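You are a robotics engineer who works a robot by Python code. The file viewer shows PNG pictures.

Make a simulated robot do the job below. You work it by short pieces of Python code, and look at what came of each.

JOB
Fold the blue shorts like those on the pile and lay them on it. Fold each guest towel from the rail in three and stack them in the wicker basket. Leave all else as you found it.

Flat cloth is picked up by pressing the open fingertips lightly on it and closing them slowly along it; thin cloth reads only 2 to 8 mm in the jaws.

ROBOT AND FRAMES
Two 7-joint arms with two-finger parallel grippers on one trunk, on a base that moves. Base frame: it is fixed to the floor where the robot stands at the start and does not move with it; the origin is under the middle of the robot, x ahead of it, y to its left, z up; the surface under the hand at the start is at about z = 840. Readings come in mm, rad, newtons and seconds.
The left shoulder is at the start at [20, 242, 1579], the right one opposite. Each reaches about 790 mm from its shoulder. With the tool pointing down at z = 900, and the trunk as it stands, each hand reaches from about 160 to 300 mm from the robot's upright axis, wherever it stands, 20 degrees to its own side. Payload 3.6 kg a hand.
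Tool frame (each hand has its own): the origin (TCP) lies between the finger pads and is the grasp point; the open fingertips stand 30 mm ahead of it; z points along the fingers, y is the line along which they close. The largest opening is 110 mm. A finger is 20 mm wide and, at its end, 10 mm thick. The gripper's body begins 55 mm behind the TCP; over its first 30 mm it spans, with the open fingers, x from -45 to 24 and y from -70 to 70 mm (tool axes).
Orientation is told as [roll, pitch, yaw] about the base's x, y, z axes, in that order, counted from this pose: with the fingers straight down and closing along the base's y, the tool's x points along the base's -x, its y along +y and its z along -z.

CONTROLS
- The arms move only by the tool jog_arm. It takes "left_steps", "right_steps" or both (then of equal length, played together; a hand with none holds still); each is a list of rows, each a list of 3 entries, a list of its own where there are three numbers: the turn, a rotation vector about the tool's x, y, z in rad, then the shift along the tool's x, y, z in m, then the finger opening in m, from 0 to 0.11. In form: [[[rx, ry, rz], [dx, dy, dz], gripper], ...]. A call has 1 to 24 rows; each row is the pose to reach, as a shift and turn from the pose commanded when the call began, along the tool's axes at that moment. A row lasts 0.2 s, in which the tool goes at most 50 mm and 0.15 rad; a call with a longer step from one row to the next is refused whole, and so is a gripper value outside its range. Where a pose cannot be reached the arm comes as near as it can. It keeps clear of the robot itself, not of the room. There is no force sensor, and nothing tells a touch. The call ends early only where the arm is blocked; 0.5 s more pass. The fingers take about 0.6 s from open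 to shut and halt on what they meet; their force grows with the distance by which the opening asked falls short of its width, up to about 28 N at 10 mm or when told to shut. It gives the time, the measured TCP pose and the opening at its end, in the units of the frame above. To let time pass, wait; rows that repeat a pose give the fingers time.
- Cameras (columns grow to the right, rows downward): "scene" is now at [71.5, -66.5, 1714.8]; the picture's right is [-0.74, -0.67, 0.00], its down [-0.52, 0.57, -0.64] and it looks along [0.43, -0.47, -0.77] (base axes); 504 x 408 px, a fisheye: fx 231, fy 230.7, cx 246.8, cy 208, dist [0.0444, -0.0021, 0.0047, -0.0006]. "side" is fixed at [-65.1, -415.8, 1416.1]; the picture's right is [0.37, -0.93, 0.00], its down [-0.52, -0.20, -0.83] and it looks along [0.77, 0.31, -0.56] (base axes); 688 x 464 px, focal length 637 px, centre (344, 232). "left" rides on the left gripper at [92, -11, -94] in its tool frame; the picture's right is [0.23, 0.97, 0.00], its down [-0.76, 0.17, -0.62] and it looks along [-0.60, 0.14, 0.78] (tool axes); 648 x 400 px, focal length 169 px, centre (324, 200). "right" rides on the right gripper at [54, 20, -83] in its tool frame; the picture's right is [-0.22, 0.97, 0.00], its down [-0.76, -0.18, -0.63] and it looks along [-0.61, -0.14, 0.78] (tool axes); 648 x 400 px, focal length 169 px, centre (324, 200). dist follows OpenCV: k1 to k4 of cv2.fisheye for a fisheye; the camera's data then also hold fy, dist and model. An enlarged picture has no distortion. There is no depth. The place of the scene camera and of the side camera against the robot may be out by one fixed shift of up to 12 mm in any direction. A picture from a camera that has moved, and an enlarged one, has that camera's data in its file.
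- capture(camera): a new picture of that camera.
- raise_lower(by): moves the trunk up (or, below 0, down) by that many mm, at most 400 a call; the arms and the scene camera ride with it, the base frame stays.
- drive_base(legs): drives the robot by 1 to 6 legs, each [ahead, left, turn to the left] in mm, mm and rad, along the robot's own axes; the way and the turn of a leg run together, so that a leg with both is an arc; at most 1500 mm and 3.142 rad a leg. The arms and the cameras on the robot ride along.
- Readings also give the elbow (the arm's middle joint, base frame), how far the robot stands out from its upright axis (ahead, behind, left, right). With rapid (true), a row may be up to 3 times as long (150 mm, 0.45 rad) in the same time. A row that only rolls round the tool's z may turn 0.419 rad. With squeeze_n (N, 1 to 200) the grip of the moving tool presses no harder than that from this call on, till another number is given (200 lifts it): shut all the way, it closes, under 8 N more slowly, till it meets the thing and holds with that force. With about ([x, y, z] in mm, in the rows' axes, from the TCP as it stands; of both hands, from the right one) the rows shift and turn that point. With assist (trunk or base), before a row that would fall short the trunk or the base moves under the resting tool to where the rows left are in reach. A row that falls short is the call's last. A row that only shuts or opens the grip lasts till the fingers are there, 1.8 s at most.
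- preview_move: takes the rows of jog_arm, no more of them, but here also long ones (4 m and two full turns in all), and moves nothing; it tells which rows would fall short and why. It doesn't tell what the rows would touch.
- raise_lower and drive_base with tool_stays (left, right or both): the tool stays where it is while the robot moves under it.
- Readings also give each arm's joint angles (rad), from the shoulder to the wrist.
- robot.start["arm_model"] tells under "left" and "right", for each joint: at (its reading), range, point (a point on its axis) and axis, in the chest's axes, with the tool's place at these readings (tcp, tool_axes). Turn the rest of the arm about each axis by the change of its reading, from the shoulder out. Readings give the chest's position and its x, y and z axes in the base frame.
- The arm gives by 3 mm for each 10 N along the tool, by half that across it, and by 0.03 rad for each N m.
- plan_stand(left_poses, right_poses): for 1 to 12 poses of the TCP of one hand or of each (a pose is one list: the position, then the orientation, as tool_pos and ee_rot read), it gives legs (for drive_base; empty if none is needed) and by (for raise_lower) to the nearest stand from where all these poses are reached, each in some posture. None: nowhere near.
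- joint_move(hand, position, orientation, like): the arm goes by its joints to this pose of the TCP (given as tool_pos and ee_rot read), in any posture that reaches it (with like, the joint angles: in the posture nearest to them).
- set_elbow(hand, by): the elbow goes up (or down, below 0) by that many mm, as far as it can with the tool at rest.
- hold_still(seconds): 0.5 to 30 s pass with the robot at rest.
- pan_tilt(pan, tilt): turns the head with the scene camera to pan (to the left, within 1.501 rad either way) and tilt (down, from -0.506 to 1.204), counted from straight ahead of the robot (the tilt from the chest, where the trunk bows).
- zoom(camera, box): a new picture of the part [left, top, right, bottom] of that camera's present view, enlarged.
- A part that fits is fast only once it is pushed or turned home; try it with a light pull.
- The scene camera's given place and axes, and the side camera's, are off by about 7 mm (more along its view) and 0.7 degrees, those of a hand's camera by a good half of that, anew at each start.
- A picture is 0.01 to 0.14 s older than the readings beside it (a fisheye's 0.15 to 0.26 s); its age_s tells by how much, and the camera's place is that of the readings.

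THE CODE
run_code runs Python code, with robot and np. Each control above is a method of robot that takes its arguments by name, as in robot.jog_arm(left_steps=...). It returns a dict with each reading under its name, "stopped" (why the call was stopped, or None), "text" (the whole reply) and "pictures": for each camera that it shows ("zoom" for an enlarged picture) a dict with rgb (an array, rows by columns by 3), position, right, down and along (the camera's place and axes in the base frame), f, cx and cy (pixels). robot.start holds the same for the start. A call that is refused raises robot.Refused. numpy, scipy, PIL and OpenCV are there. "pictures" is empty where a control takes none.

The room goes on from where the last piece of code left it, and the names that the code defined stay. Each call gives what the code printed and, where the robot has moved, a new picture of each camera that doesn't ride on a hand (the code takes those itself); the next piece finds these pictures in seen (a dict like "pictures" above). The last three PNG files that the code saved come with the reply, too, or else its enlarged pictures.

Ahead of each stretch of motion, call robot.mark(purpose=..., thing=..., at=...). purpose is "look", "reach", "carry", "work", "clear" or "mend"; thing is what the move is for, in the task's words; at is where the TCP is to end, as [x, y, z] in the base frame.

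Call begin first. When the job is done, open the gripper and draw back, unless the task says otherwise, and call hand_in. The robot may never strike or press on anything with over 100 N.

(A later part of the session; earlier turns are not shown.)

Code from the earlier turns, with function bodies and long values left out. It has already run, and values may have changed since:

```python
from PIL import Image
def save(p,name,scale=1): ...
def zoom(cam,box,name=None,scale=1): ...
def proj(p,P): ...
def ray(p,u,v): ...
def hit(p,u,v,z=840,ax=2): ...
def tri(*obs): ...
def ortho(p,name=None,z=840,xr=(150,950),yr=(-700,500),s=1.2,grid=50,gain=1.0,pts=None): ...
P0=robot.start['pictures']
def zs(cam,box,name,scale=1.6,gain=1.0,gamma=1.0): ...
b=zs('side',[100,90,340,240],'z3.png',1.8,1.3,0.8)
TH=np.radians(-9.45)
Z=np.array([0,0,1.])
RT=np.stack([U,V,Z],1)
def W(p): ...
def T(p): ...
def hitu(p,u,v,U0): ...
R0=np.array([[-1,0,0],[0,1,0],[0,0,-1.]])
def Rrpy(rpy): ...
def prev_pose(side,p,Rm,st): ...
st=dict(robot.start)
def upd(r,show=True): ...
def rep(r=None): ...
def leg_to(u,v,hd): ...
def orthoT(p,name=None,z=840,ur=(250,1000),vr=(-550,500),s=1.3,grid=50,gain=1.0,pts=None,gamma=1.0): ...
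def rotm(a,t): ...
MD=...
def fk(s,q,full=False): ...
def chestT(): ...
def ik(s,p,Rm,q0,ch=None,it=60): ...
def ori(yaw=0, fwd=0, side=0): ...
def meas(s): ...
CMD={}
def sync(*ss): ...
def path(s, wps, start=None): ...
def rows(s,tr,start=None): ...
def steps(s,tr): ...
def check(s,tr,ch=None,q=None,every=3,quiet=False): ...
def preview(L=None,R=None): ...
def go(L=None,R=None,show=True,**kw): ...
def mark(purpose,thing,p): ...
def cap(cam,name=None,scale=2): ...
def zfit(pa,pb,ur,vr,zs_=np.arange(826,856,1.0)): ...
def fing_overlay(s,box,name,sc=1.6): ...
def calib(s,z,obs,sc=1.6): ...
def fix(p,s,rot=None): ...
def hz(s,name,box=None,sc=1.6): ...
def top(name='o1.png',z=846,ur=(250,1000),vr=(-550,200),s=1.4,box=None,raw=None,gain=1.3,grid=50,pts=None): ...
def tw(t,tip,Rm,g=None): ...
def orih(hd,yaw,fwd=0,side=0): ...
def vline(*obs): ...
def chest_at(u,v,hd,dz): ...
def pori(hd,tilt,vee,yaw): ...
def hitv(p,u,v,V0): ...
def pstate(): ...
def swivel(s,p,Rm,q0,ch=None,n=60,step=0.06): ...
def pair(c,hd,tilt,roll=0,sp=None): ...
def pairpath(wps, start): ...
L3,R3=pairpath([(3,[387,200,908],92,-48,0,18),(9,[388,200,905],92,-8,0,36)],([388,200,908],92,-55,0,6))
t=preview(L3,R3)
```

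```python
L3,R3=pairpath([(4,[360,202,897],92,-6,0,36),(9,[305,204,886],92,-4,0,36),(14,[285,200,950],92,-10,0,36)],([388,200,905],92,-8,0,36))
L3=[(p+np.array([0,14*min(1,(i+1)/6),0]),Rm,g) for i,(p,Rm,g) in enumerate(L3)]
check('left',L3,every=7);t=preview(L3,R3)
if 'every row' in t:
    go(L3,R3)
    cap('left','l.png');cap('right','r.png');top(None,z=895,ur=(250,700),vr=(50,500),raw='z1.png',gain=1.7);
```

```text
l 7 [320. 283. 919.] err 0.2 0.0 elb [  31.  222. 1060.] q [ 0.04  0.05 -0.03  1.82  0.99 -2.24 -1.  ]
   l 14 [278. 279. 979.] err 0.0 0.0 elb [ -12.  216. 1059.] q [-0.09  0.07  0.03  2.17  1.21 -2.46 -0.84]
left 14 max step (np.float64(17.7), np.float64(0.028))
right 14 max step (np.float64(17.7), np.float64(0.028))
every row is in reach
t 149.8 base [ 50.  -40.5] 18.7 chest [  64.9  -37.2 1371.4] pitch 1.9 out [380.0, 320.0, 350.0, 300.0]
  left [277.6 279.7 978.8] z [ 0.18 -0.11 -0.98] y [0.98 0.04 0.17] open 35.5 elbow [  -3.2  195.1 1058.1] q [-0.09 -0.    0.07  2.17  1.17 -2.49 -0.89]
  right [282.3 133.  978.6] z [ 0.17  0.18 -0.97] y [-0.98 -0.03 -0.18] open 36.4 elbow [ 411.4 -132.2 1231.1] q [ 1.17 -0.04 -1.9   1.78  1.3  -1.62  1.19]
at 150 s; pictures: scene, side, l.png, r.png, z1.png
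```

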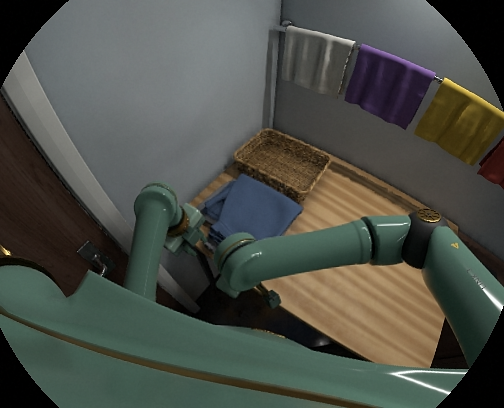

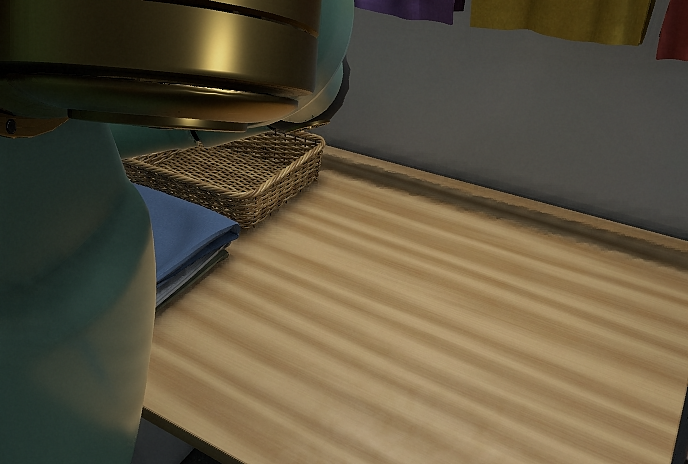

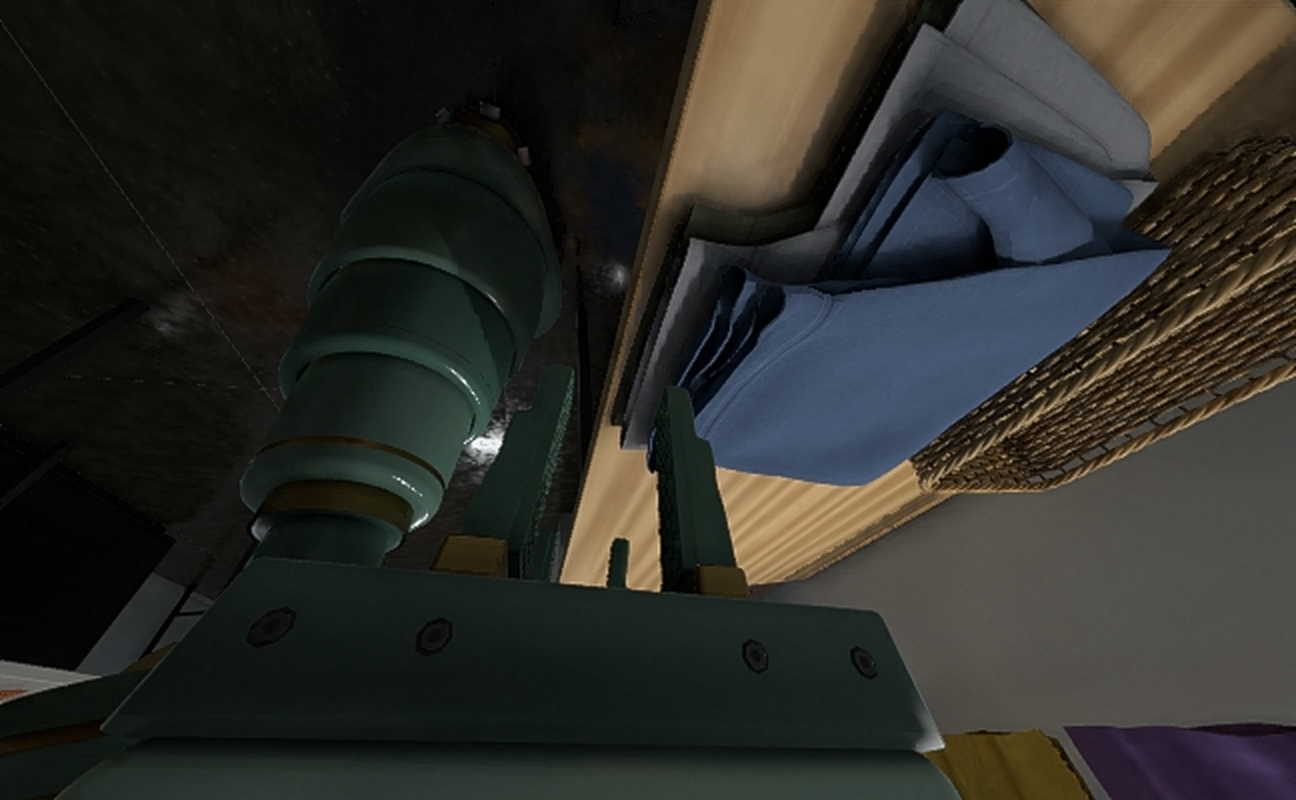

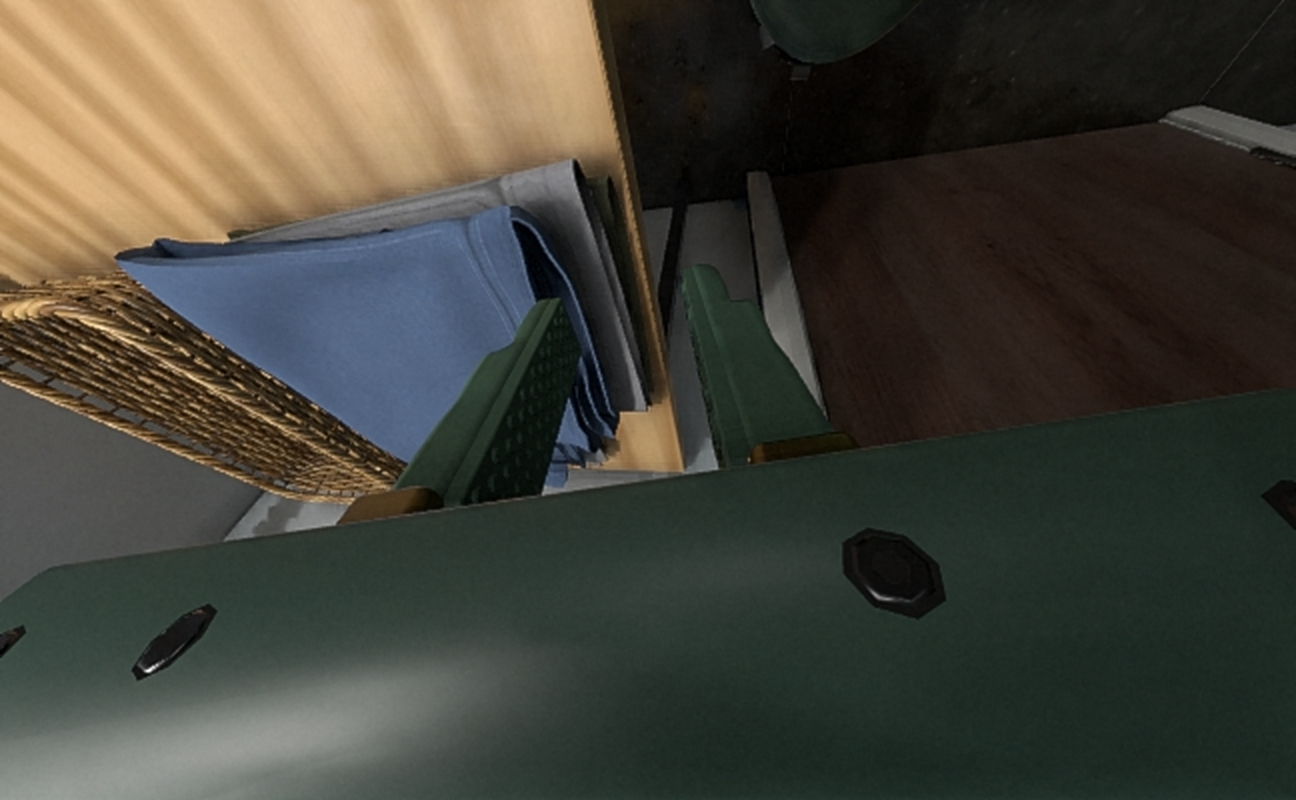

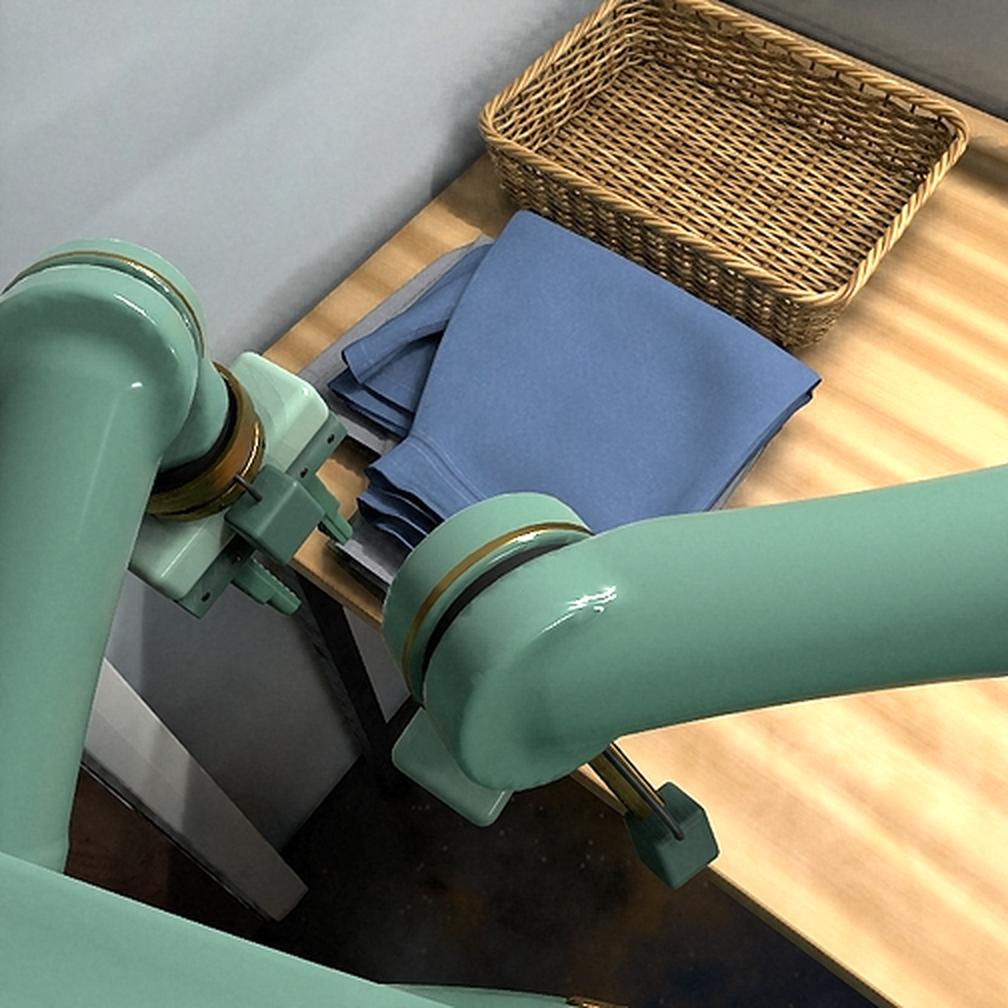

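```python
zt=top('o1.png',z=895,ur=(250,700),vr=(50,500),s=2.2,grid=25,gain=1.7);lc=fix(cap('left'),'left')
for n,a_,b_ in (('seam at hem',(932,174),(363,386)),('roll outer',(1005,130),(343,353)),('flap under',(997,262),(446,330)),('bottom leg corner',(945,112),(329,385)),('waist seam',(833,293),(411,433)),('far corner',(1170,250),(518,211))):
    r=tri((lc,a_[0]/2,a_[1]/2),(zt,b_[0]/2,b_[1]/2));print(n,T(r[0]),r[1])
zs('left',[400,30,600,170],'z1.png',1.8,2.0,0.7);
```

```text
seam at hem [420.5 371.8 882.1] [1.3, 1.3]
roll outer [426.5 392.7 895.2] [2.3, 2.3]
flap under [483.5 348.5 896.2] [1.6, 1.6]
bottom leg corner [407.5 391.4 880.8] [1.9, 1.9]
waist seam [403.6 313.6 894.2] [3.2, 3.2]
far corner [607.5 378.7 890.3] [2.8, 2.8]
at 150 s; pictures: o1.png, z1.png
```

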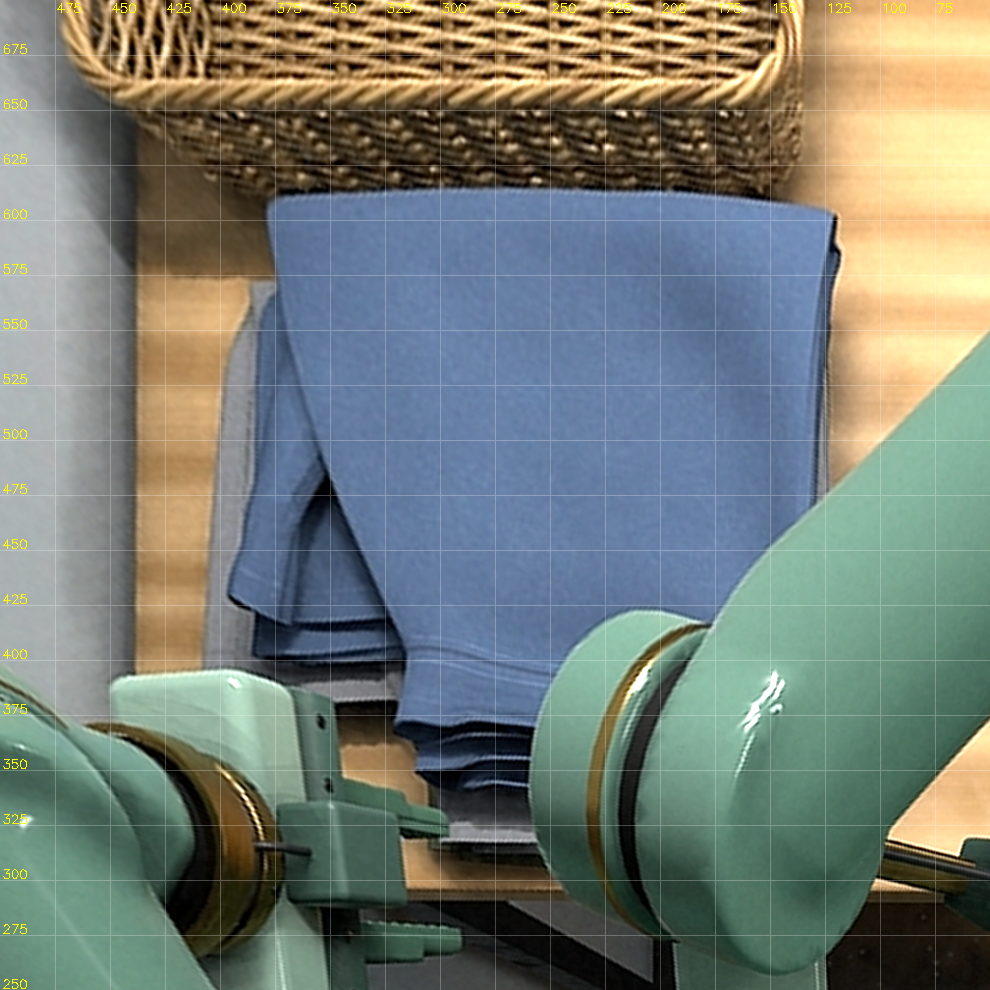

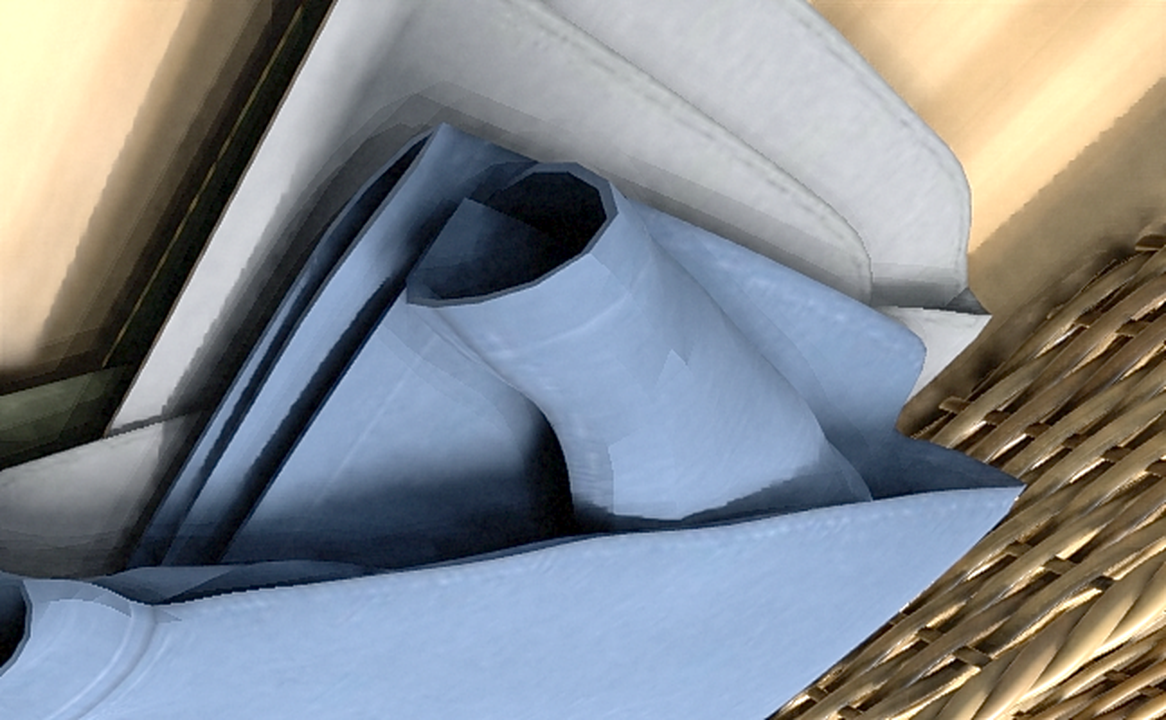

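```python
# basket rim from two views: overlay on top-down maps at trial heights
zb2=top(None,z=920,ur=(620,920),vr=(110,480))
A=orthoT(zb2,None,925,(600,950),(100,480),2.0,25,1.5);B=orthoT(b if False else P0['side'],None,925,(600,950),(100,480),2.0,25,1.5)
Image.fromarray(np.hstack([A,B])).save('o1.png')
A=orthoT(zb2,None,848,(600,950),(100,480),2.0,25,1.5);B=orthoT(P0['side'],None,848,(600,950),(100,480),2.0,25,1.5)
Image.fromarray(np.hstack([A,B])).save('o2.png')
```

```text
at 150 s; pictures: o1.png, o2.png
```

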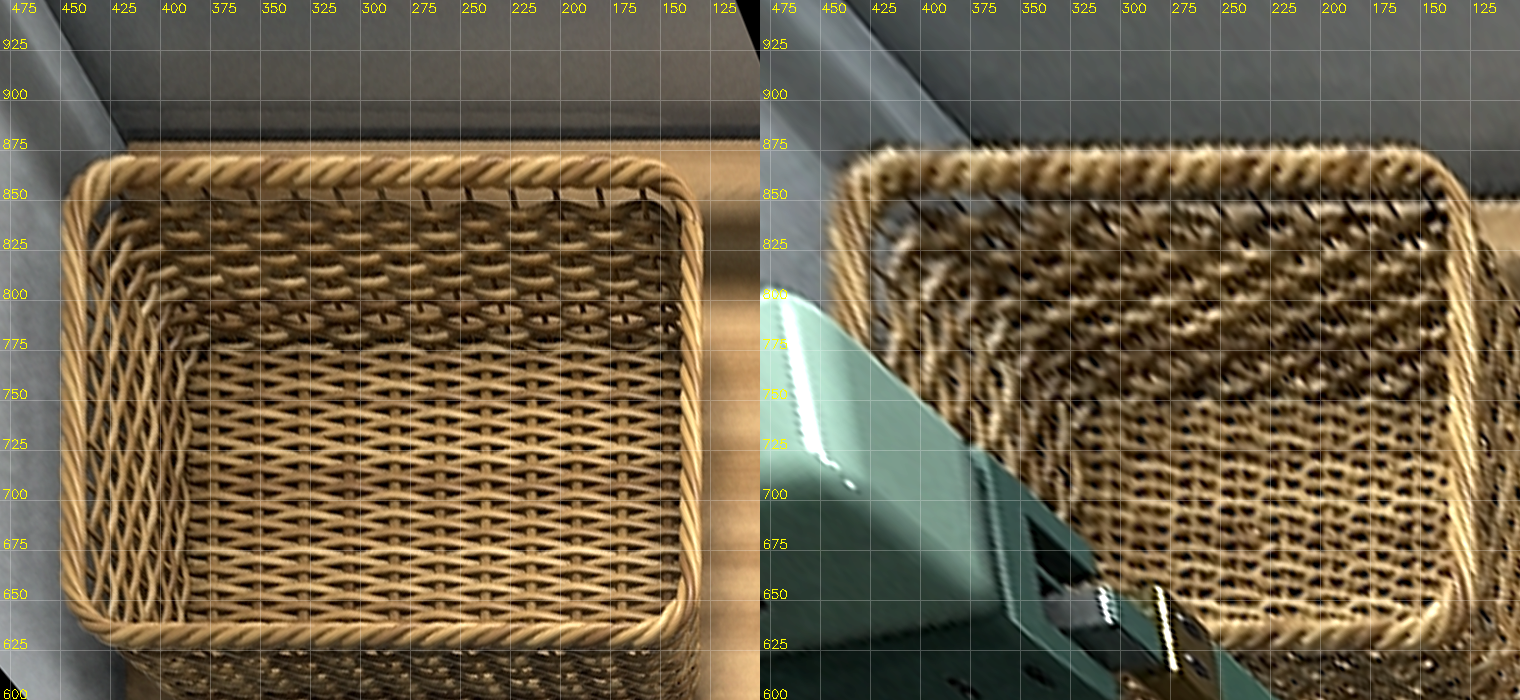

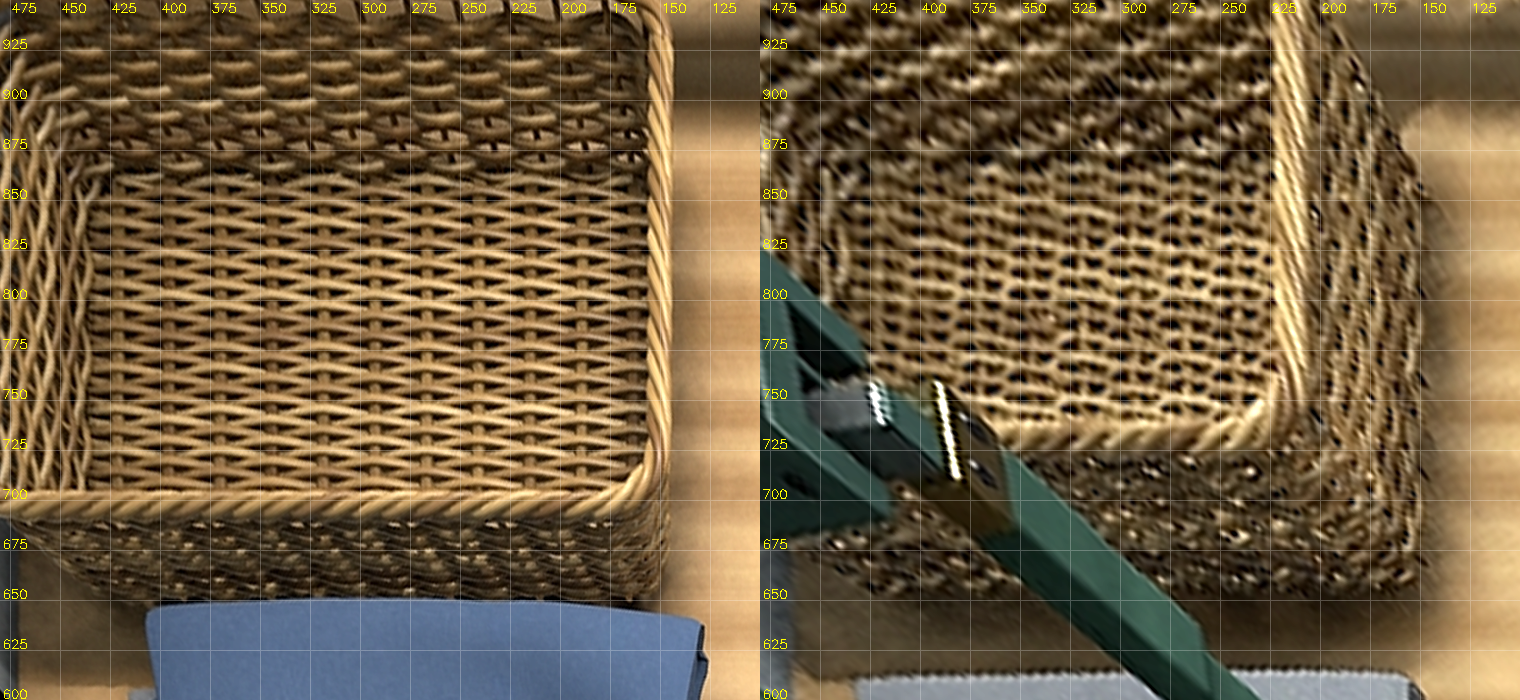

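```python
BOX={'wall':([-900,478,0],[1100,600,2500]),'frame':([130,428,0],[197,500,2200]),'door':([-800,440,0],[130,500,2200]),'handle':([-60,382,1000],[80,445,1035]),
 'table':([305,-494,815],[976,472,840]),'pile':([312,118,840],[615,425,905]),'back':([982,-1500,0],[1100,600,2500]),'rail':([903,-640,1320],[930,470,1348]),
 'bn':([630,130,840],[646,450,927]),'bf':([860,130,840],[877,450,927]),'bl':([630,436,840],[877,452,927]),'br':([630,128,840],[877,146,927]),'shelf':([770,-1500,1290],[985,-640,1340]),'sideboard':([545,-1500,0],[985,-503,850])}
def bdist(P,lo,hi): return np.linalg.norm(np.maximum(0,np.maximum(np.array(lo)-P,P-np.array(hi))),axis=-1)
def bodypts(s,p,Rm,el,wr,ch):
    c,Rc=ch;sh=c+Rc@MD[s]['pt'][1];P=[];r=[];n=[]
    for t in np.linspace(0,1,6): P.append(sh+(el-sh)*t);r.append(62 if t in(0,1) else 55);n.append('upper')
    for t in np.linspace(0.2,1,5): P.append(el+(wr-el)*t);r.append(62 if t==1 else 50);n.append('fore')
    P.append(p+Rm@[0,0,-135]);r.append(50);n.append('flange')
    for x in (-30,24):
        for y in (-72,72):
            for z in (-55,-115): P.append(p+Rm@[x,y,z]);r.append(3);n.append('body')
    P.append(p+Rm@[-52,0,-100]);r.append(24);n.append('box')
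    P.append(p+Rm@(np.array([92,-11,-94]) if s=='left' else np.array([54,20,-83])));r.append(24);n.append('cam')
    return np.array(P),np.array(r),n
def sim(s,tr,ch=None,q=None,tag='',thr=30):
    ch=ch if ch is not None else chestT();q=np.array(st[s+'_joint angles']) if q is None else q
    worst=0;cl={};m=MD[s];lim=9;els=[]
    for i,(p,Rm,g) in enumerate(tr):
        q,e,er,el,wr=ik(s,p,Rm,q,ch);worst=max(worst,e+300*er);els.append(el)
        mg=np.minimum(q-m['rng'][:,0],m['rng'][:,1]-q)
        if mg.min()<lim: lim=mg.min();lj=(int(mg.argmin())+1,i+1)
        P,r,n=bodypts(s,p,Rm,el,wr,ch)
        for kk,(lo,hi) in BOX.items():
            d=bdist(P,lo,hi)-r;j=d.argmin()
            if d[j]<cl.get(kk,(thr,))[0]: cl[kk]=(int(d[j]),n[j],i+1)
    els=np.array(els)
    print(' ',tag,s[0],'err',round(worst),'lim',round(lim,2),lj,'elb end',els[-1].round(),'vmax',els[:,1].max().round(),'q',q.round(2),cl)
    return q
def P_(tip,Rm,g=0): return [np.array(tip,float)-30*Rm[:,2],Rm,g]
def oL(fwd,side=0,hd=0): return rotm(Z,np.radians(hd))@rotm(np.array([0,-1.,0]),np.radians(fwd))@rotm(np.array([1.,0,0]),np.radians(side))@rotm(Z,np.radians(-90))@R0
def oR(fwd,side=0,hd=0): return rotm(Z,np.radians(hd))@rotm(np.array([0,-1.,0]),np.radians(fwd))@rotm(np.array([1.,0,0]),np.radians(side))@rotm(Z,np.radians(90))@R0
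def ride(pose,b0,b1,dz=0):
    Rz=rotm(Z,np.radians(b1[2]-b0[2]));return [np.array([b1[0],b1[1],dz])+Rz@(pose[0]-np.array([b0[0],b0[1],0])),Rz@pose[1],pose[2]]
def base_now():
    x,y,h=st['robot x, y, heading'];return (*(RT.T@np.array([x,y,0]))[:2],np.degrees(h-TH))
B0=base_now();BW=(175,65,-6);BB=(175,65,14)
pre={'left':P_([830,148,1110],oL(120,-6),40),'right':P_([830,-48,1110],oR(120,6),40)}
Q={};S={}
for s in pre:
    p0=ride(pre[s],BW,B0,166);print(p0[0].round())
    Q[s]=sim(s,path(s,[(22,*p0)]),tag='pre')
ch=chest_at(*BW,-372)
def two(wps,ch,tag,vl,vr,sl=0,sr=0):
    for s,o,v,sd in (('left',oL,vl,sl),('right',oR,vr,sr)):
        tr=path(s,[(t,*P_([u,v,z],o(f,sd),0)) for t,u,z,f in wps],S[s]);Q[s]=sim(s,tr,ch,Q[s],tag);S[s]=list(tr[-1])
S=dict(pre)
two([(5,900,1115,125),(10,901,1179,125)],ch,'grip',148,-48,-6,6)
two([(6,820,1200,105),(14,680,1290,90)],ch,'pull',148,-48,-6,6)
two([(5,750,1255,90),(12,600,1100,70),(18,500,970,25),(24,640,860,-10)],ch,'lay',80,-116,-4,4)
two([(6,700,900,0),(10,745,840,0),(16,620,960,15),(22,520,860,30)],ch,'fold2',80,-116,-4,4)
two([(4,510,845,0),(12,600,1080,20)],ch,'pick',80,-116,0,4)
ch=chest_at(*BB,-372)
for s in S: S[s]=ride(S[s],BW,BB);print(S[s][0].round())
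two([(8,700,1085,35),(14,815,1000,40),(22,705,870,5)],ch,'basket',382,186,20,15)
```

```text
[ 585.  301. 1261.]
  pre l err 0 lim 0.16 (2, 22) elb end [ 158.  173. 1099.] vmax 194.0 q [ 0.4  -0.24 -0.02  1.53 -0.24  0.21 -1.72] {}
[ 670.  117. 1261.]
  pre r err 0 lim 0.3 (3, 22) elb end [ 466. -189. 1344.] vmax -133.0 q [ 1.58  0.17 -2.27  1.31 -0.13 -1.74  1.41] {}
  grip l err 0 lim 0.17 (2, 1) elb end [449. 213. 967.] vmax 217.0 q [ 0.72 -0.22  0.02  1.38 -0.25  0.24 -1.72] {'table': (23, 'upper', 1), 'pile': (-41, 'upper', 1), 'bn': (4, 'fore', 5), 'br': (5, 'fore', 4)}
  grip r err 0 lim 0.29 (3, 5) elb end [ 523. -222. 1201.] vmax -205.0 q [ 1.75  0.09 -2.27  1.1  -0.17 -1.58  1.43] {}
  pull l err 0 lim 0.02 (2, 13) elb end [ 452.  154. 1001.] vmax 211.0 q [ 0.82 -0.38 -0.33  2.48  0.17 -2.   -1.02] {'pile': (-23, 'upper', 6)}
  pull r err 0 lim 0.16 (4, 14) elb end [ 395. -323. 1417.] vmax -231.0 q [ 2.58  0.48 -2.09  2.35  0.92 -1.6   1.  ] {}
  lay l err 310 lim 0.02 (4, 12) elb end [426. 174. 968.] vmax 174.0 q [ 0.68 -0.38  0.31  1.62  0.57 -2.84 -0.34] {'pile': (-45, 'upper', 21), 'table': (18, 'upper', 21), 'br': (15, 'body', 24), 'bn': (26, 'cam', 24)}
  lay r err 207 lim 0.02 (4, 10) elb end [ 497. -312. 1213.] vmax -312.0 q [ 1.78  0.4  -2.12  1.47  2.29 -1.33 -0.39] {}
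  fold2 l err 274 lim 0.02 (2, 1) elb end [349. 338. 905.] vmax 338.0 q [ 0.35  0.23 -1.05  2.32  0.85 -2.53  0.52] {'pile': (-62, 'upper', 21), 'br': (15, 'body', 9), 'bn': (25, 'body', 11), 'table': (-5, 'upper', 21)}
  fold2 r err 0 lim 0.05 (4, 21) elb end [ 451. -384. 1185.] vmax -260.0 q [ 1.7   0.67 -2.29  2.46  0.85 -1.5   0.87] {}
  pick l err 424 lim 0.02 (6, 2) elb end [436. 160. 984.] vmax 305.0 q [ 0.73 -0.38 -0.17  2.21 -0.07 -2.84 -0.72] {'table': (-6, 'upper', 1), 'pile': (-62, 'upper', 1)}
  pick r err 0 lim 0.1 (4, 1) elb end [ 389. -367. 1385.] vmax -363.0 q [ 2.52  0.63 -2.2   2.19  2.04 -1.15  0.04] {}
[ 560.  221. 1108.]
[ 627.   35. 1108.]
  basket l err 393 lim 0.02 (2, 1) elb end [ 416.  385. 1012.] vmax 412.0 q [ 0.97  0.09 -0.63  1.22  1.08 -2.43 -0.41] {'pile': (20, 'upper', 1), 'wall': (3, 'upper', 12), 'bn': (3, 'body', 22)}
  basket r err 0 lim 0.31 (3, 16) elb end [ 603. -106. 1229.] vmax -105.0 q [ 1.84  0.16 -2.21  1.39  2.04 -0.85  0.01] {'bn': (9, 'body', 22), 'br': (9, 'body', 22)}
at 150 s; pictures: none, as the robot has not moved
```

```python
def elbow_to(s,pose,q,ch,dz):
    _,_,_,el0,_=ik(s,*pose[:2],q,ch);sw=swivel(s,*pose[:2],q,ch)
    c=[o for o in sw if (o[1][1]-el0[1])*(1 if s=='left' else -1)>-5]
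    return min(c,key=lambda o:abs(o[1][2]-el0[2]-dz))[2]
B0=base_now();BP=(92,-120,5);BW=(98,-160,0)
ch=chest_at(*BP,-206)
S={s:ride(CMD[s],B0,BP) for s in CMD};Q={s:np.array(st[s+'_joint angles']) for s in CMD};print([S[s][0].round() for s in S])
Q['left']=elbow_to('left',S['left'],Q['left'],ch,150);print(Q['left'])
def two(wps,ch,tag,vl,vr,sl=0,sr=0):
    for s,o,v,sd in (('left',oL,vl,sl),('right',oR,vr,sr)):
        tr=path(s,[(t,*P_([u,v,z],o(f,sd),0)) for t,u,z,f in wps],S[s]);Q[s]=sim(s,tr,ch,Q[s],tag);S[s]=list(tr[-1])
two([(18,690,1090,100)],ch,'pre',148,-48,-4,14)
for dz in (-270,-330,-390,-450):
    ch=chest_at(*BP,dz)
    for s in S: Q[s]=sim(s,[S[s]],ch,Q[s],'low') if dz==-450 else ik(s,*S[s][:2],Q[s],ch)[0]
two([(6,830,1105,118),(11,900,1115,122),(16,901,1179,122)],ch,'grip',148,-48,-4,14)
two([(6,820,1215,100),(16,600,1290,62)],ch,'pull',100,-96,-4,8)
ch=chest_at(*BW,-450)
for s in S: S[s]=ride(S[s],BP,BW)
two([(7,725,1240,75),(14,590,1090,55),(20,480,970,20),(26,610,860,-15)],ch,'lay',-20,-216,-4,4)
two([(6,670,900,0),(10,705,840,0),(16,600,950,15),(22,490,860,30),(26,440,870,20)],ch,'fold2',-20,-216,-4,4)
def oY(yaw,fwd=0,side=0): return ori(yaw,fwd,side)
for yaw in (0,-180):
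    s='left';q=Q[s]
    tr=path(s,[(8,*P_([520,-100,930],oY(-90+(45 if yaw==0 else -45)))),(16,*P_([520,-205,843],oY(yaw,0,5))),(24,*P_([560,-120,1090],oY(yaw,15,10))),(36,*P_([753,380,1090],oY(yaw,25,25))),(46,*P_([753,215,875],oY(yaw,10,20))),(50,*P_([753,175,870],oY(yaw,10,0)))],S[s])
    sim(s,tr,ch,q,'carry%d'%yaw)
```

```text
[array([389., 137., 979.]), array([359.,  -7., 979.])]
[ 0.47  1.01 -1.01  2.16  1.29 -1.51 -0.41]
  pre l err 0 lim 0.33 (2, 18) elb end [ 189.  112. 1071.] vmax 382.0 q [ 0.22 -0.07  0.11  1.43 -1.23  0.34 -0.58] {'frame': (-15, 'upper', 4), 'door': (6, 'upper', 5)}
  pre r err 0 lim 0.31 (3, 18) elb end [ 428. -306. 1251.] vmax -297.0 q [ 1.26 -0.01 -2.26  1.19  0.04 -1.72  1.28] {}
  low l err 0 lim 0.31 (4, 1) elb end [281. 342. 930.] vmax 342.0 q [ 0.73  0.75 -0.55  2.2  -0.03 -0.92 -0.29] {'pile': (-22, 'upper', 1)}
  low r err 0 lim 0.53 (3, 1) elb end [ 510. -359. 1182.] vmax -359.0 q [ 2.01  0.19 -2.04  1.97  0.56 -2.    1.09] {}
  grip l err 0 lim 0.22 (2, 10) elb end [440. 114. 986.] vmax 333.0 q [ 1.23 -0.15  0.25  0.95 -1.28  0.37 -0.7 ] {'table': (-7, 'upper', 6), 'pile': (-62, 'upper', 4), 'bn': (7, 'fore', 8), 'br': (7, 'fore', 8)}
  grip r err 0 lim 0.28 (2, 11) elb end [ 505. -277. 1148.] vmax -265.0 q [ 1.91 -0.09 -2.26  0.76 -0.13 -1.17  1.2 ] {}
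  pull l err 0 lim 0.31 (2, 1) elb end [ 377.  338. 1210.] vmax 338.0 q [ 2.06  0.72 -0.88  2.04  1.94 -2.2   0.21] {'pile': (6, 'upper', 1)}
  pull r err 0 lim 0.15 (1, 16) elb end [ 368. -413. 1384.] vmax -292.0 q [ 2.81  0.33 -1.75  1.86  1.94 -1.59  0.48] {}
  lay l err 40 lim 0.02 (4, 15) elb end [ 464.  200. 1039.] vmax 274.0 q [ 1.45  0.47 -1.22  1.44  2.34 -2.3   0.22] {}
  lay r err 0 lim 0.11 (4, 18) elb end [ 494. -444. 1167.] vmax -444.0 q [ 1.96  0.22 -2.05  1.31  2.59 -1.55 -0.2 ] {}
  fold2 l err 94 lim 0.02 (4, 21) elb end [399. 275. 999.] vmax 276.0 q [ 1.21  0.75 -1.28  2.49  1.79 -2.37  0.99] {'pile': (8, 'upper', 22)}
  fold2 r err 0 lim 0.03 (4, 26) elb end [ 441. -388. 1307.] vmax -381.0 q [ 2.46  0.03 -2.29  2.48  1.39 -0.98  1.2 ] {}
  carry0 l err 61 lim 0.02 (4, 1) elb end [ 440.  232. 1016.] vmax 308.0 q [ 1.29  0.56 -0.69  1.14  1.6  -2.12  1.  ] {'br': (0, 'body', 45), 'bn': (19, 'cam', 46)}
  carry-180 l err 64 lim 0.02 (4, 1) elb end [449. 161. 972.] vmax 298.0 q [ 1.16  0.27 -0.1   1.14  1.22 -2.44 -2.22] {'pile': (4, 'upper', 48), 'br': (0, 'body', 45)}
at 150 s; pictures: none, as the robot has not moved
```

```python
BW=(98,-190,0)
ch=chest_at(*BW,-206)
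S={s:ride(CMD[s],B0,BW) for s in CMD};Q={s:np.array(st[s+'_joint angles']) for s in CMD};print([S[s][0].round() for s in S])
Q['left']=elbow_to('left',S['left'],Q['left'],ch,230);print(Q['left']);sim('left',[S['left']],ch,Q['left'])
two([(18,690,1090,100)],ch,'pre',-106,-306,-8,8)
for dz in (-270,-330,-390,-450):
    ch=chest_at(*BW,dz)
    for s in S: Q[s]=sim(s,[S[s]],ch,Q[s],'low') if dz==-450 else ik(s,*S[s][:2],Q[s],ch)[0]
two([(6,830,1105,118),(11,900,1115,122),(16,901,1179,122)],ch,'grip',-106,-306,-8,8)
two([(6,820,1215,100),(16,620,1290,62)],ch,'pull',-100,-300,-6,6)
two([(7,760,1240,70),(14,620,1090,40),(20,505,970,8),(26,640,860,-15)],ch,'lay',-100,-300,-4,4)
two([(6,700,900,0),(10,742,840,0),(16,630,950,8),(22,525,860,12),(26,470,870,0)],ch,'fold2',-100,-300,-4,4)
for yaw in (0,-180):
    s='left';q=Q[s]
    tr=path(s,[(8,*P_([530,-150,930],oY(-90+(45 if yaw==0 else -45)))),(16,*P_([550,-295,843],oY(yaw,0,5))),(24,*P_([590,-180,1090],oY(yaw,15,10))),(36,*P_([753,380,1090],oY(yaw,25,25))),(46,*P_([753,215,865],oY(yaw,8,5))),(50,*P_([753,175,862],oY(yaw,8,0)))],S[s])
    sim(s,tr,ch,q,'carry%d'%yaw)
```

```text
[array([416.,  40., 979.]), array([ 374., -100.,  979.])]
[ 1.16  1.06 -1.83  2.16  1.22 -1.15 -0.27]
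   l err 0 lim 0.35 (4, 1) elb end [ 285.  311. 1289.] vmax 311.0 q [ 1.16  1.06 -1.83  2.16  1.22 -1.15 -0.27] {}
  pre l err 0 lim 0.32 (4, 5) elb end [ 343.  155. 1168.] vmax 310.0 q [ 0.84  0.43 -1.54  1.45 -0.71 -1.31  0.84] {}
  pre r err 0 lim 0.29 (3, 18) elb end [ 410. -521. 1266.] vmax -398.0 q [ 1.31  0.36 -2.28  1.49 -0.14 -1.77  1.37] {}
  low l err 0 lim 0.31 (4, 1) elb end [423. 201. 982.] vmax 201.0 q [ 1.2   0.58 -1.21  2.21 -0.04 -1.55  0.18] {'pile': (14, 'upper', 1)}
  low r err 0 lim 0.26 (4, 1) elb end [ 449. -592. 1186.] vmax -592.0 q [ 2.07  0.62 -2.17  2.25  0.3  -1.86  1.06] {}
  grip l err 0 lim 0.38 (4, 1) elb end [ 489.  104. 1061.] vmax 200.0 q [ 1.55  0.26 -1.34  1.06 -0.85 -0.89  0.76] {'pile': (19, 'upper', 1)}
  grip r err 0 lim 0.32 (3, 11) elb end [ 492. -485. 1171.] vmax -476.0 q [ 1.99  0.25 -2.24  1.11 -0.22 -1.3   1.32] {}
  pull l err 0 lim 0.51 (6, 16) elb end [ 452.  170. 1243.] vmax 171.0 q [ 2.15  0.46 -1.01  1.96  1.94 -2.35  0.52] {}
  pull r err 0 lim 0.08 (1, 16) elb end [ 317. -589. 1362.] vmax -493.0 q [ 2.88  0.62 -1.88  1.99  1.88 -1.4   0.21] {}
  lay l err 0 lim 0.29 (4, 19) elb end [ 481.  104. 1031.] vmax 189.0 q [ 1.43  0.25 -1.12  1.18  2.28 -2.4   0.22] {}
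  lay r err 0 lim 0.09 (1, 1) elb end [ 490. -490. 1176.] vmax -490.0 q [ 2.    0.27 -2.16  1.22  2.69 -1.55 -0.38] {}
  fold2 l err 0 lim 0.27 (4, 24) elb end [438. 187. 994.] vmax 187.0 q [ 1.26  0.53 -1.16  2.23  2.18 -2.38  0.88] {'pile': (3, 'upper', 22)}
  fold2 r err 0 lim 0.1 (3, 22) elb end [ 435. -512. 1299.] vmax -444.0 q [ 2.47  0.32 -2.45  2.27  2.02 -0.77  0.16] {}
  carry0 l err 0 lim 0.22 (2, 16) elb end [ 441.  198. 1015.] vmax 275.0 q [ 1.29  0.54 -0.6   1.03  1.54 -2.15  0.9 ] {'bn': (20, 'cam', 50), 'br': (9, 'body', 46)}
  carry-180 l err 0 lim 0.13 (6, 32) elb end [451. 144. 984.] vmax 263.0 q [ 1.19  0.31 -0.1   1.03  1.19 -2.38 -2.32] {'pile': (16, 'upper', 50), 'br': (8, 'body', 46)}
at 150 s; pictures: none, as the robot has not moved
```

```python
mark('reach','yellow guest towel',[880,-205,1158])
upd(robot.drive_base(legs=[leg_to(96,-190,0)]))
upd(robot.set_elbow(hand='left',by=270))
upd(robot.pan_tilt(pan=0.0,tilt=0.5),False);sync()
S={s:list(CMD[s]) for s in CMD};Q={s:np.array(st[s+'_joint angles']) for s in CMD};ch=chestT()
two([(18,690,1110,100)],ch,'pre',-106,-306,-8,8)
ch=chest_at(*base_now(),-450)
for s in S: Q[s]=sim(s,[S[s]],ch,Q[s],'low')
```

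```text
STOPPED stopped in leg 1: the robot was blocked (the scanner: something stands in the base's way); the commanded pose is now the measured one
t 155.9 base [  95.8 -171.9] 1.9 chest [ 109.4 -170.8 1371.4] pitch 1.9 out [380.0, 300.0, 350.0, 300.0]
  left [405.2  70.6 978.5] z [ 0.13 -0.16 -0.98] y [ 0.95 -0.25  0.17] open 35.5 elbow [ 111.7   71.4 1058.1] q [-0.09 -0.01  0.07  2.17  1.17 -2.5  -0.89]
  right [366.8 -71.1 978.4] z [ 0.21  0.12 -0.97] y [-0.95  0.26 -0.17] open 36.4 elbow [ 413.2 -362.2 1230.9] q [ 1.17 -0.04 -1.9   1.78  1.3  -1.62  1.19]
t 158.6 base [  95.8 -171.9] 2.0 chest [ 109.4 -170.6 1371.3] pitch 1.9 out [380.0, 300.0, 570.0, 300.0]
  left [404.9  70.2 979. ] z [ 0.13 -0.16 -0.98] y [ 0.95 -0.25  0.17] open 35.5 elbow [ 253.2  337.1 1271.9] q [ 1.01  1.08 -1.66  2.17  1.24 -1.24 -0.3 ]
  right [366.6 -71.  978.4] z [ 0.21  0.12 -0.97] y [-0.95  0.26 -0.17] open 36.4 elbow [ 413.2 -362.2 1230.9] q [ 1.17 -0.04 -1.9   1.78  1.3  -1.62  1.19]
  pre l err 0 lim 0.31 (4, 5) elb end [ 331.  161. 1157.] vmax 337.0 q [ 0.81  0.35 -1.44  1.46 -0.75 -1.22  0.69] {}
  pre r err 0 lim 0.27 (3, 18) elb end [ 417. -525. 1284.] vmax -367.0 q [ 1.37  0.48 -2.29  1.62 -0.13 -1.79  1.37] {}
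  low l err 0 lim 0.36 (4, 1) elb end [419. 186. 961.] vmax 186.0 q [ 1.15  0.42 -1.09  2.15 -0.03 -1.51  0.01] {'pile': (-6, 'upper', 1)}
  low r err 0 lim 0.2 (4, 1) elb end [ 436. -592. 1202.] vmax -592.0 q [ 2.16  0.73 -2.21  2.31  0.29 -1.79  1.02] {}
at 160 s; pictures: scene, side
```

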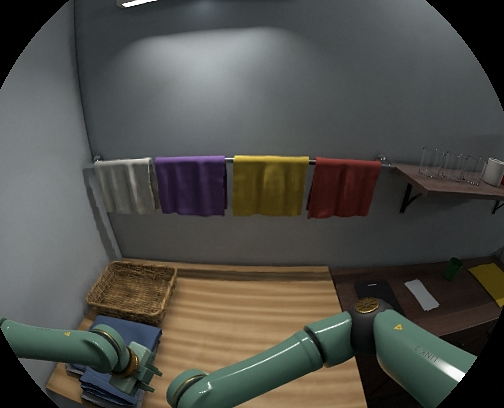

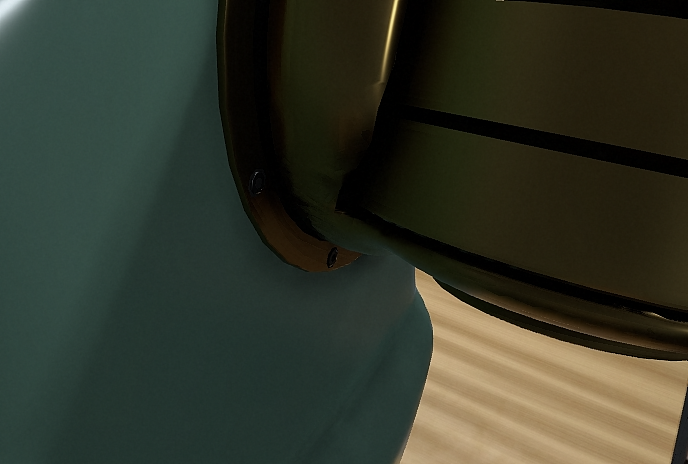

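```python
def wall_view(p,name,U0=903,vr=(-620,450),zr=(1100,1400),s=1.4,gain=1.4,grid=25):
    q=dict(p);M=np.array([[0,0,1.],[0,1,0],[-1,0,0]])@RT.T   # x'=z, y'=v, z'=-u
    for kk in ('position','right','down','along'): q[kk]=M@np.asarray(p[kk],float)
    return ortho(q,name,-U0,zr,vr,s,grid,gain)
zy=zs('scene',[220,145,320,230],'z1.png',1.8,1.4,0.8)
wall_view(zy,'o1.png',903,(-380,-40),(1100,1380),3)
for f,zz_,uu in ((70,1110,700),(60,1100,700),(80,1150,720)):
    S={s:list(CMD[s]) for s in CMD};Q={s:np.array(st[s+'_joint angles']) for s in CMD};ch=chestT()
    two([(16,uu,zz_,f)],ch,'pre',-106,-306,-8,8)
    for dz in np.linspace(-230,-450,8):
        ch=chest_at(*base_now(),dz)
        for s in S: Q[s]=ik(s,*S[s][:2],Q[s],ch)[0]
    two([(10,830,1095,130),(14,890,1105,135)],ch,'grip',-106,-306,-12,12)
```

```text
pre l err 0 lim 0.34 (4, 3) elb end [ 368.  183. 1214.] vmax 336.0 q [ 1.03  0.42 -1.44  1.68  0.19 -1.26  0.26] {}
  pre r err 0 lim 0.39 (2, 1) elb end [ 406. -568. 1334.] vmax -369.0 q [ 1.52  0.64 -2.08  1.84  0.23 -1.25  0.81] {}
  grip l err 0 lim 0.28 (4, 14) elb end [ 472.   22. 1032.] vmax 201.0 q [ 1.47 -0.1  -1.48  0.32 -1.36 -1.21  1.57] {}
  grip r err 0 lim 0.28 (4, 1) elb end [ 496. -462. 1068.] vmax -462.0 q [ 1.64  0.28 -2.01  0.81 -0.73 -1.45  1.55] {}
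  pre l err 0 lim 0.35 (4, 1) elb end [ 379.  181. 1233.] vmax 335.0 q [ 1.11  0.42 -1.44  1.66  0.47 -1.28  0.18] {}
  pre r err 0 lim 0.39 (2, 1) elb end [ 404. -573. 1338.] vmax -369.0 q [ 1.52  0.66 -2.    1.82  0.45 -1.13  0.59] {}
  grip l err 0 lim 0.28 (4, 14) elb end [ 472.   22. 1033.] vmax 203.0 q [ 1.47 -0.1  -1.51  0.32 -1.33 -1.21  1.58] {}
  grip r err 0 lim 0.33 (4, 2) elb end [ 495. -465. 1061.] vmax -465.0 q [ 1.6   0.3  -1.92  0.81 -0.82 -1.41  1.52] {}
  pre l err 0 lim 0.33 (4, 4) elb end [ 370.  179. 1215.] vmax 336.0 q [ 1.04  0.41 -1.42  1.65 -0.01 -1.21  0.3 ] {}
  pre r err 0 lim 0.38 (2, 1) elb end [ 411. -562. 1344.] vmax -368.0 q [ 1.56  0.62 -2.12  1.81  0.11 -1.33  0.93] {}
  grip l err 0 lim 0.28 (4, 14) elb end [ 471.   21. 1032.] vmax 197.0 q [ 1.46 -0.1  -1.46  0.32 -1.39 -1.2   1.57] {'pile': (26, 'upper', 8)}
  grip r err 0 lim 0.32 (4, 1) elb end [ 498. -460. 1073.] vmax -460.0 q [ 1.65  0.27 -2.06  0.81 -0.68 -1.47  1.57] {}
at 160 s; pictures: z1.png, o1.png
```

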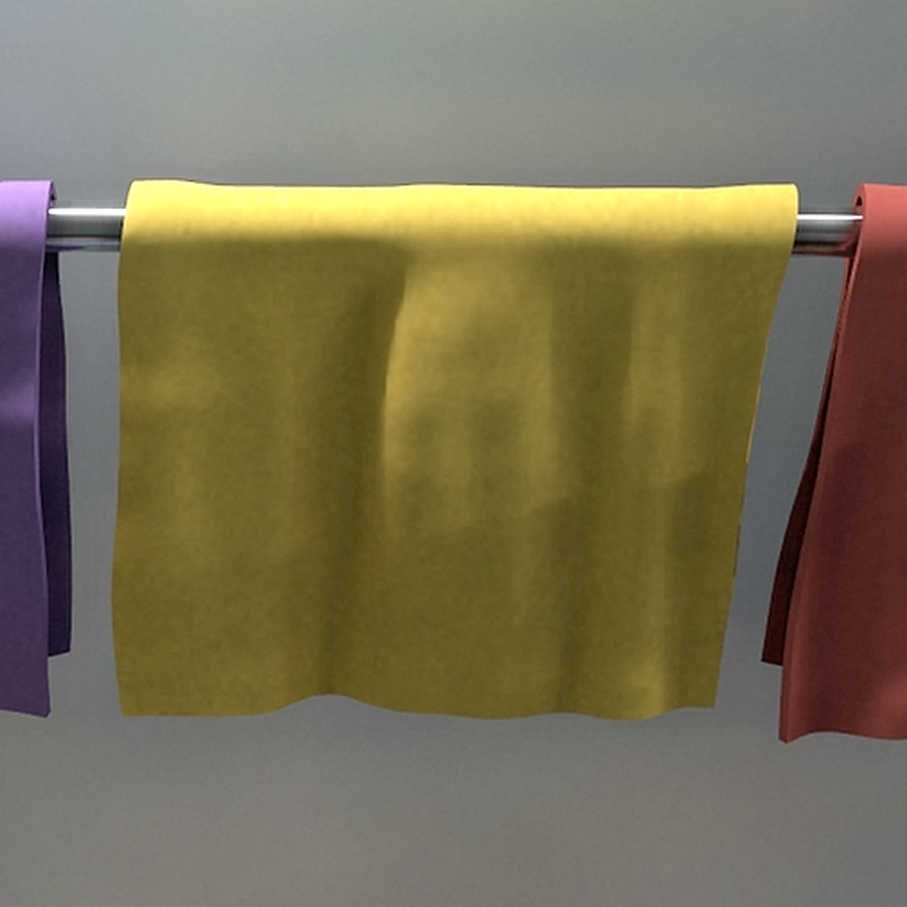

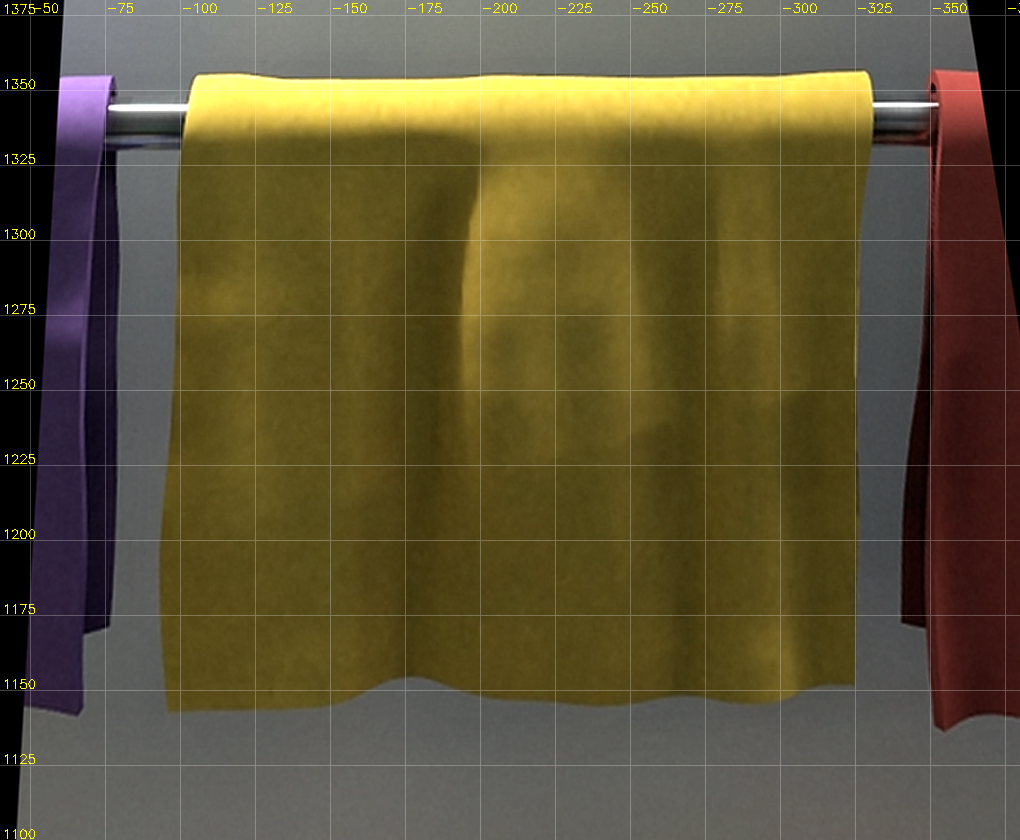

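```python
def mk(wps,vl,vr,sl,sr,hd=0):
    # wps: (row, u, z, lean, opening[, dv]) of the fingertips, for both hands
    out=[]
    for s,o,v,sd in (('left',oL,vl,sl),('right',oR,vr,sr)):
        out.append(path(s,[(w[0],*P_([w[1],v+(w[5] if len(w)>5 else 0),w[2]],o(w[3],sd,hd),w[4])) for w in wps]))
    return out
def run(L_=None,R_=None,show=True,force=False,minclear=8):
    ok=True
    for s,tr in (('left',L_),('right',R_)):
        if tr:
            sim(s,tr); mx=steps(s,tr)
            if mx[0]>49 or mx[1]>0.149: print('step too long',s,mx); ok=False
    if ok:
        t=robot.preview_move(**{s+'_steps':rows(s,tr[:24]) for s,tr in (('left',L_),('right',R_)) if tr})['text']
        if 'every row' not in t: print(t); ok=False
    if ok: go(L_,R_,show=show)
    return ok
Lt,Rt=mk([(16,700,1110,65,44)],-112,-308,-8,8)
if run(Lt,Rt):
    upd(robot.raise_lower(by=-244,tool_stays='both'));sync()
    Lt,Rt=mk([(14,860,1110,130,44)],-112,-308,-12,12)
    sim('left',Lt);sim('right',Rt);preview(Lt,Rt)
```

```text
l err 0 lim 0.34 (4, 2) elb end [ 377.  178. 1226.] vmax 336.0 q [ 1.08  0.41 -1.44  1.68  0.35 -1.29  0.23] {}
   r err 0 lim 0.39 (2, 1) elb end [ 404. -574. 1339.] vmax -369.0 q [ 1.53  0.67 -2.04  1.85  0.34 -1.18  0.7 ] {}
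t 163.7 base [  95.8 -171.9] 1.9 chest [ 109.4 -170.8 1371.5] pitch 1.9 out [620.0, 300.0, 400.0, 480.0]
  left [ 673.2 -107.9 1123.8] z [ 0.9  -0.14 -0.42] y [ 0.42 -0.    0.91] open 43.9 elbow [ 376.8  178.3 1228.1] q [ 1.09  0.41 -1.45  1.68  0.35 -1.29  0.23]
  right [ 673.3 -312.7 1123.3] z [ 0.9   0.14 -0.42] y [-0.42 -0.   -0.91] open 44.2 elbow [ 406.2 -571.  1346.8] q [ 1.57  0.65 -2.08  1.85  0.35 -1.18  0.73]
t 168.0 base [  95.8 -171.9] 1.9 chest [ 171.3 -168.8 1128.9] pitch 11.8 out [620.0, 300.0, 400.0, 520.0]
  left [ 673.  -108.2 1124.3] z [ 0.9  -0.14 -0.42] y [0.42 0.   0.91] open 43.9 elbow [ 473.5  176.  1076. ] q [ 1.56  0.38 -1.07  2.04  1.12 -2.    0.25]
  right [ 673.2 -312.5 1123. ] z [ 0.9   0.14 -0.42] y [-0.42 -0.   -0.91] open 44.2 elbow [ 413.3 -613.4 1228.9] q [ 2.28  0.83 -1.86  2.22  1.14 -1.4   0.42]
   l err 0 lim 0.48 (4, 1) elb end [ 473.  114. 1017.] vmax 191.0 q [ 1.41  0.19 -1.41  1.01 -1.14 -1.09  1.05] {}
   r err 0 lim 0.3 (4, 1) elb end [ 488. -523. 1082.] vmax -523.0 q [ 1.66  0.5  -1.9   1.24 -0.72 -1.4   1.27] {}
left 14 max step (np.float64(15.5), np.float64(0.108))
right 14 max step (np.float64(15.5), np.float64(0.108))
every row is in reach
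at 168 s; pictures: scene, side
```

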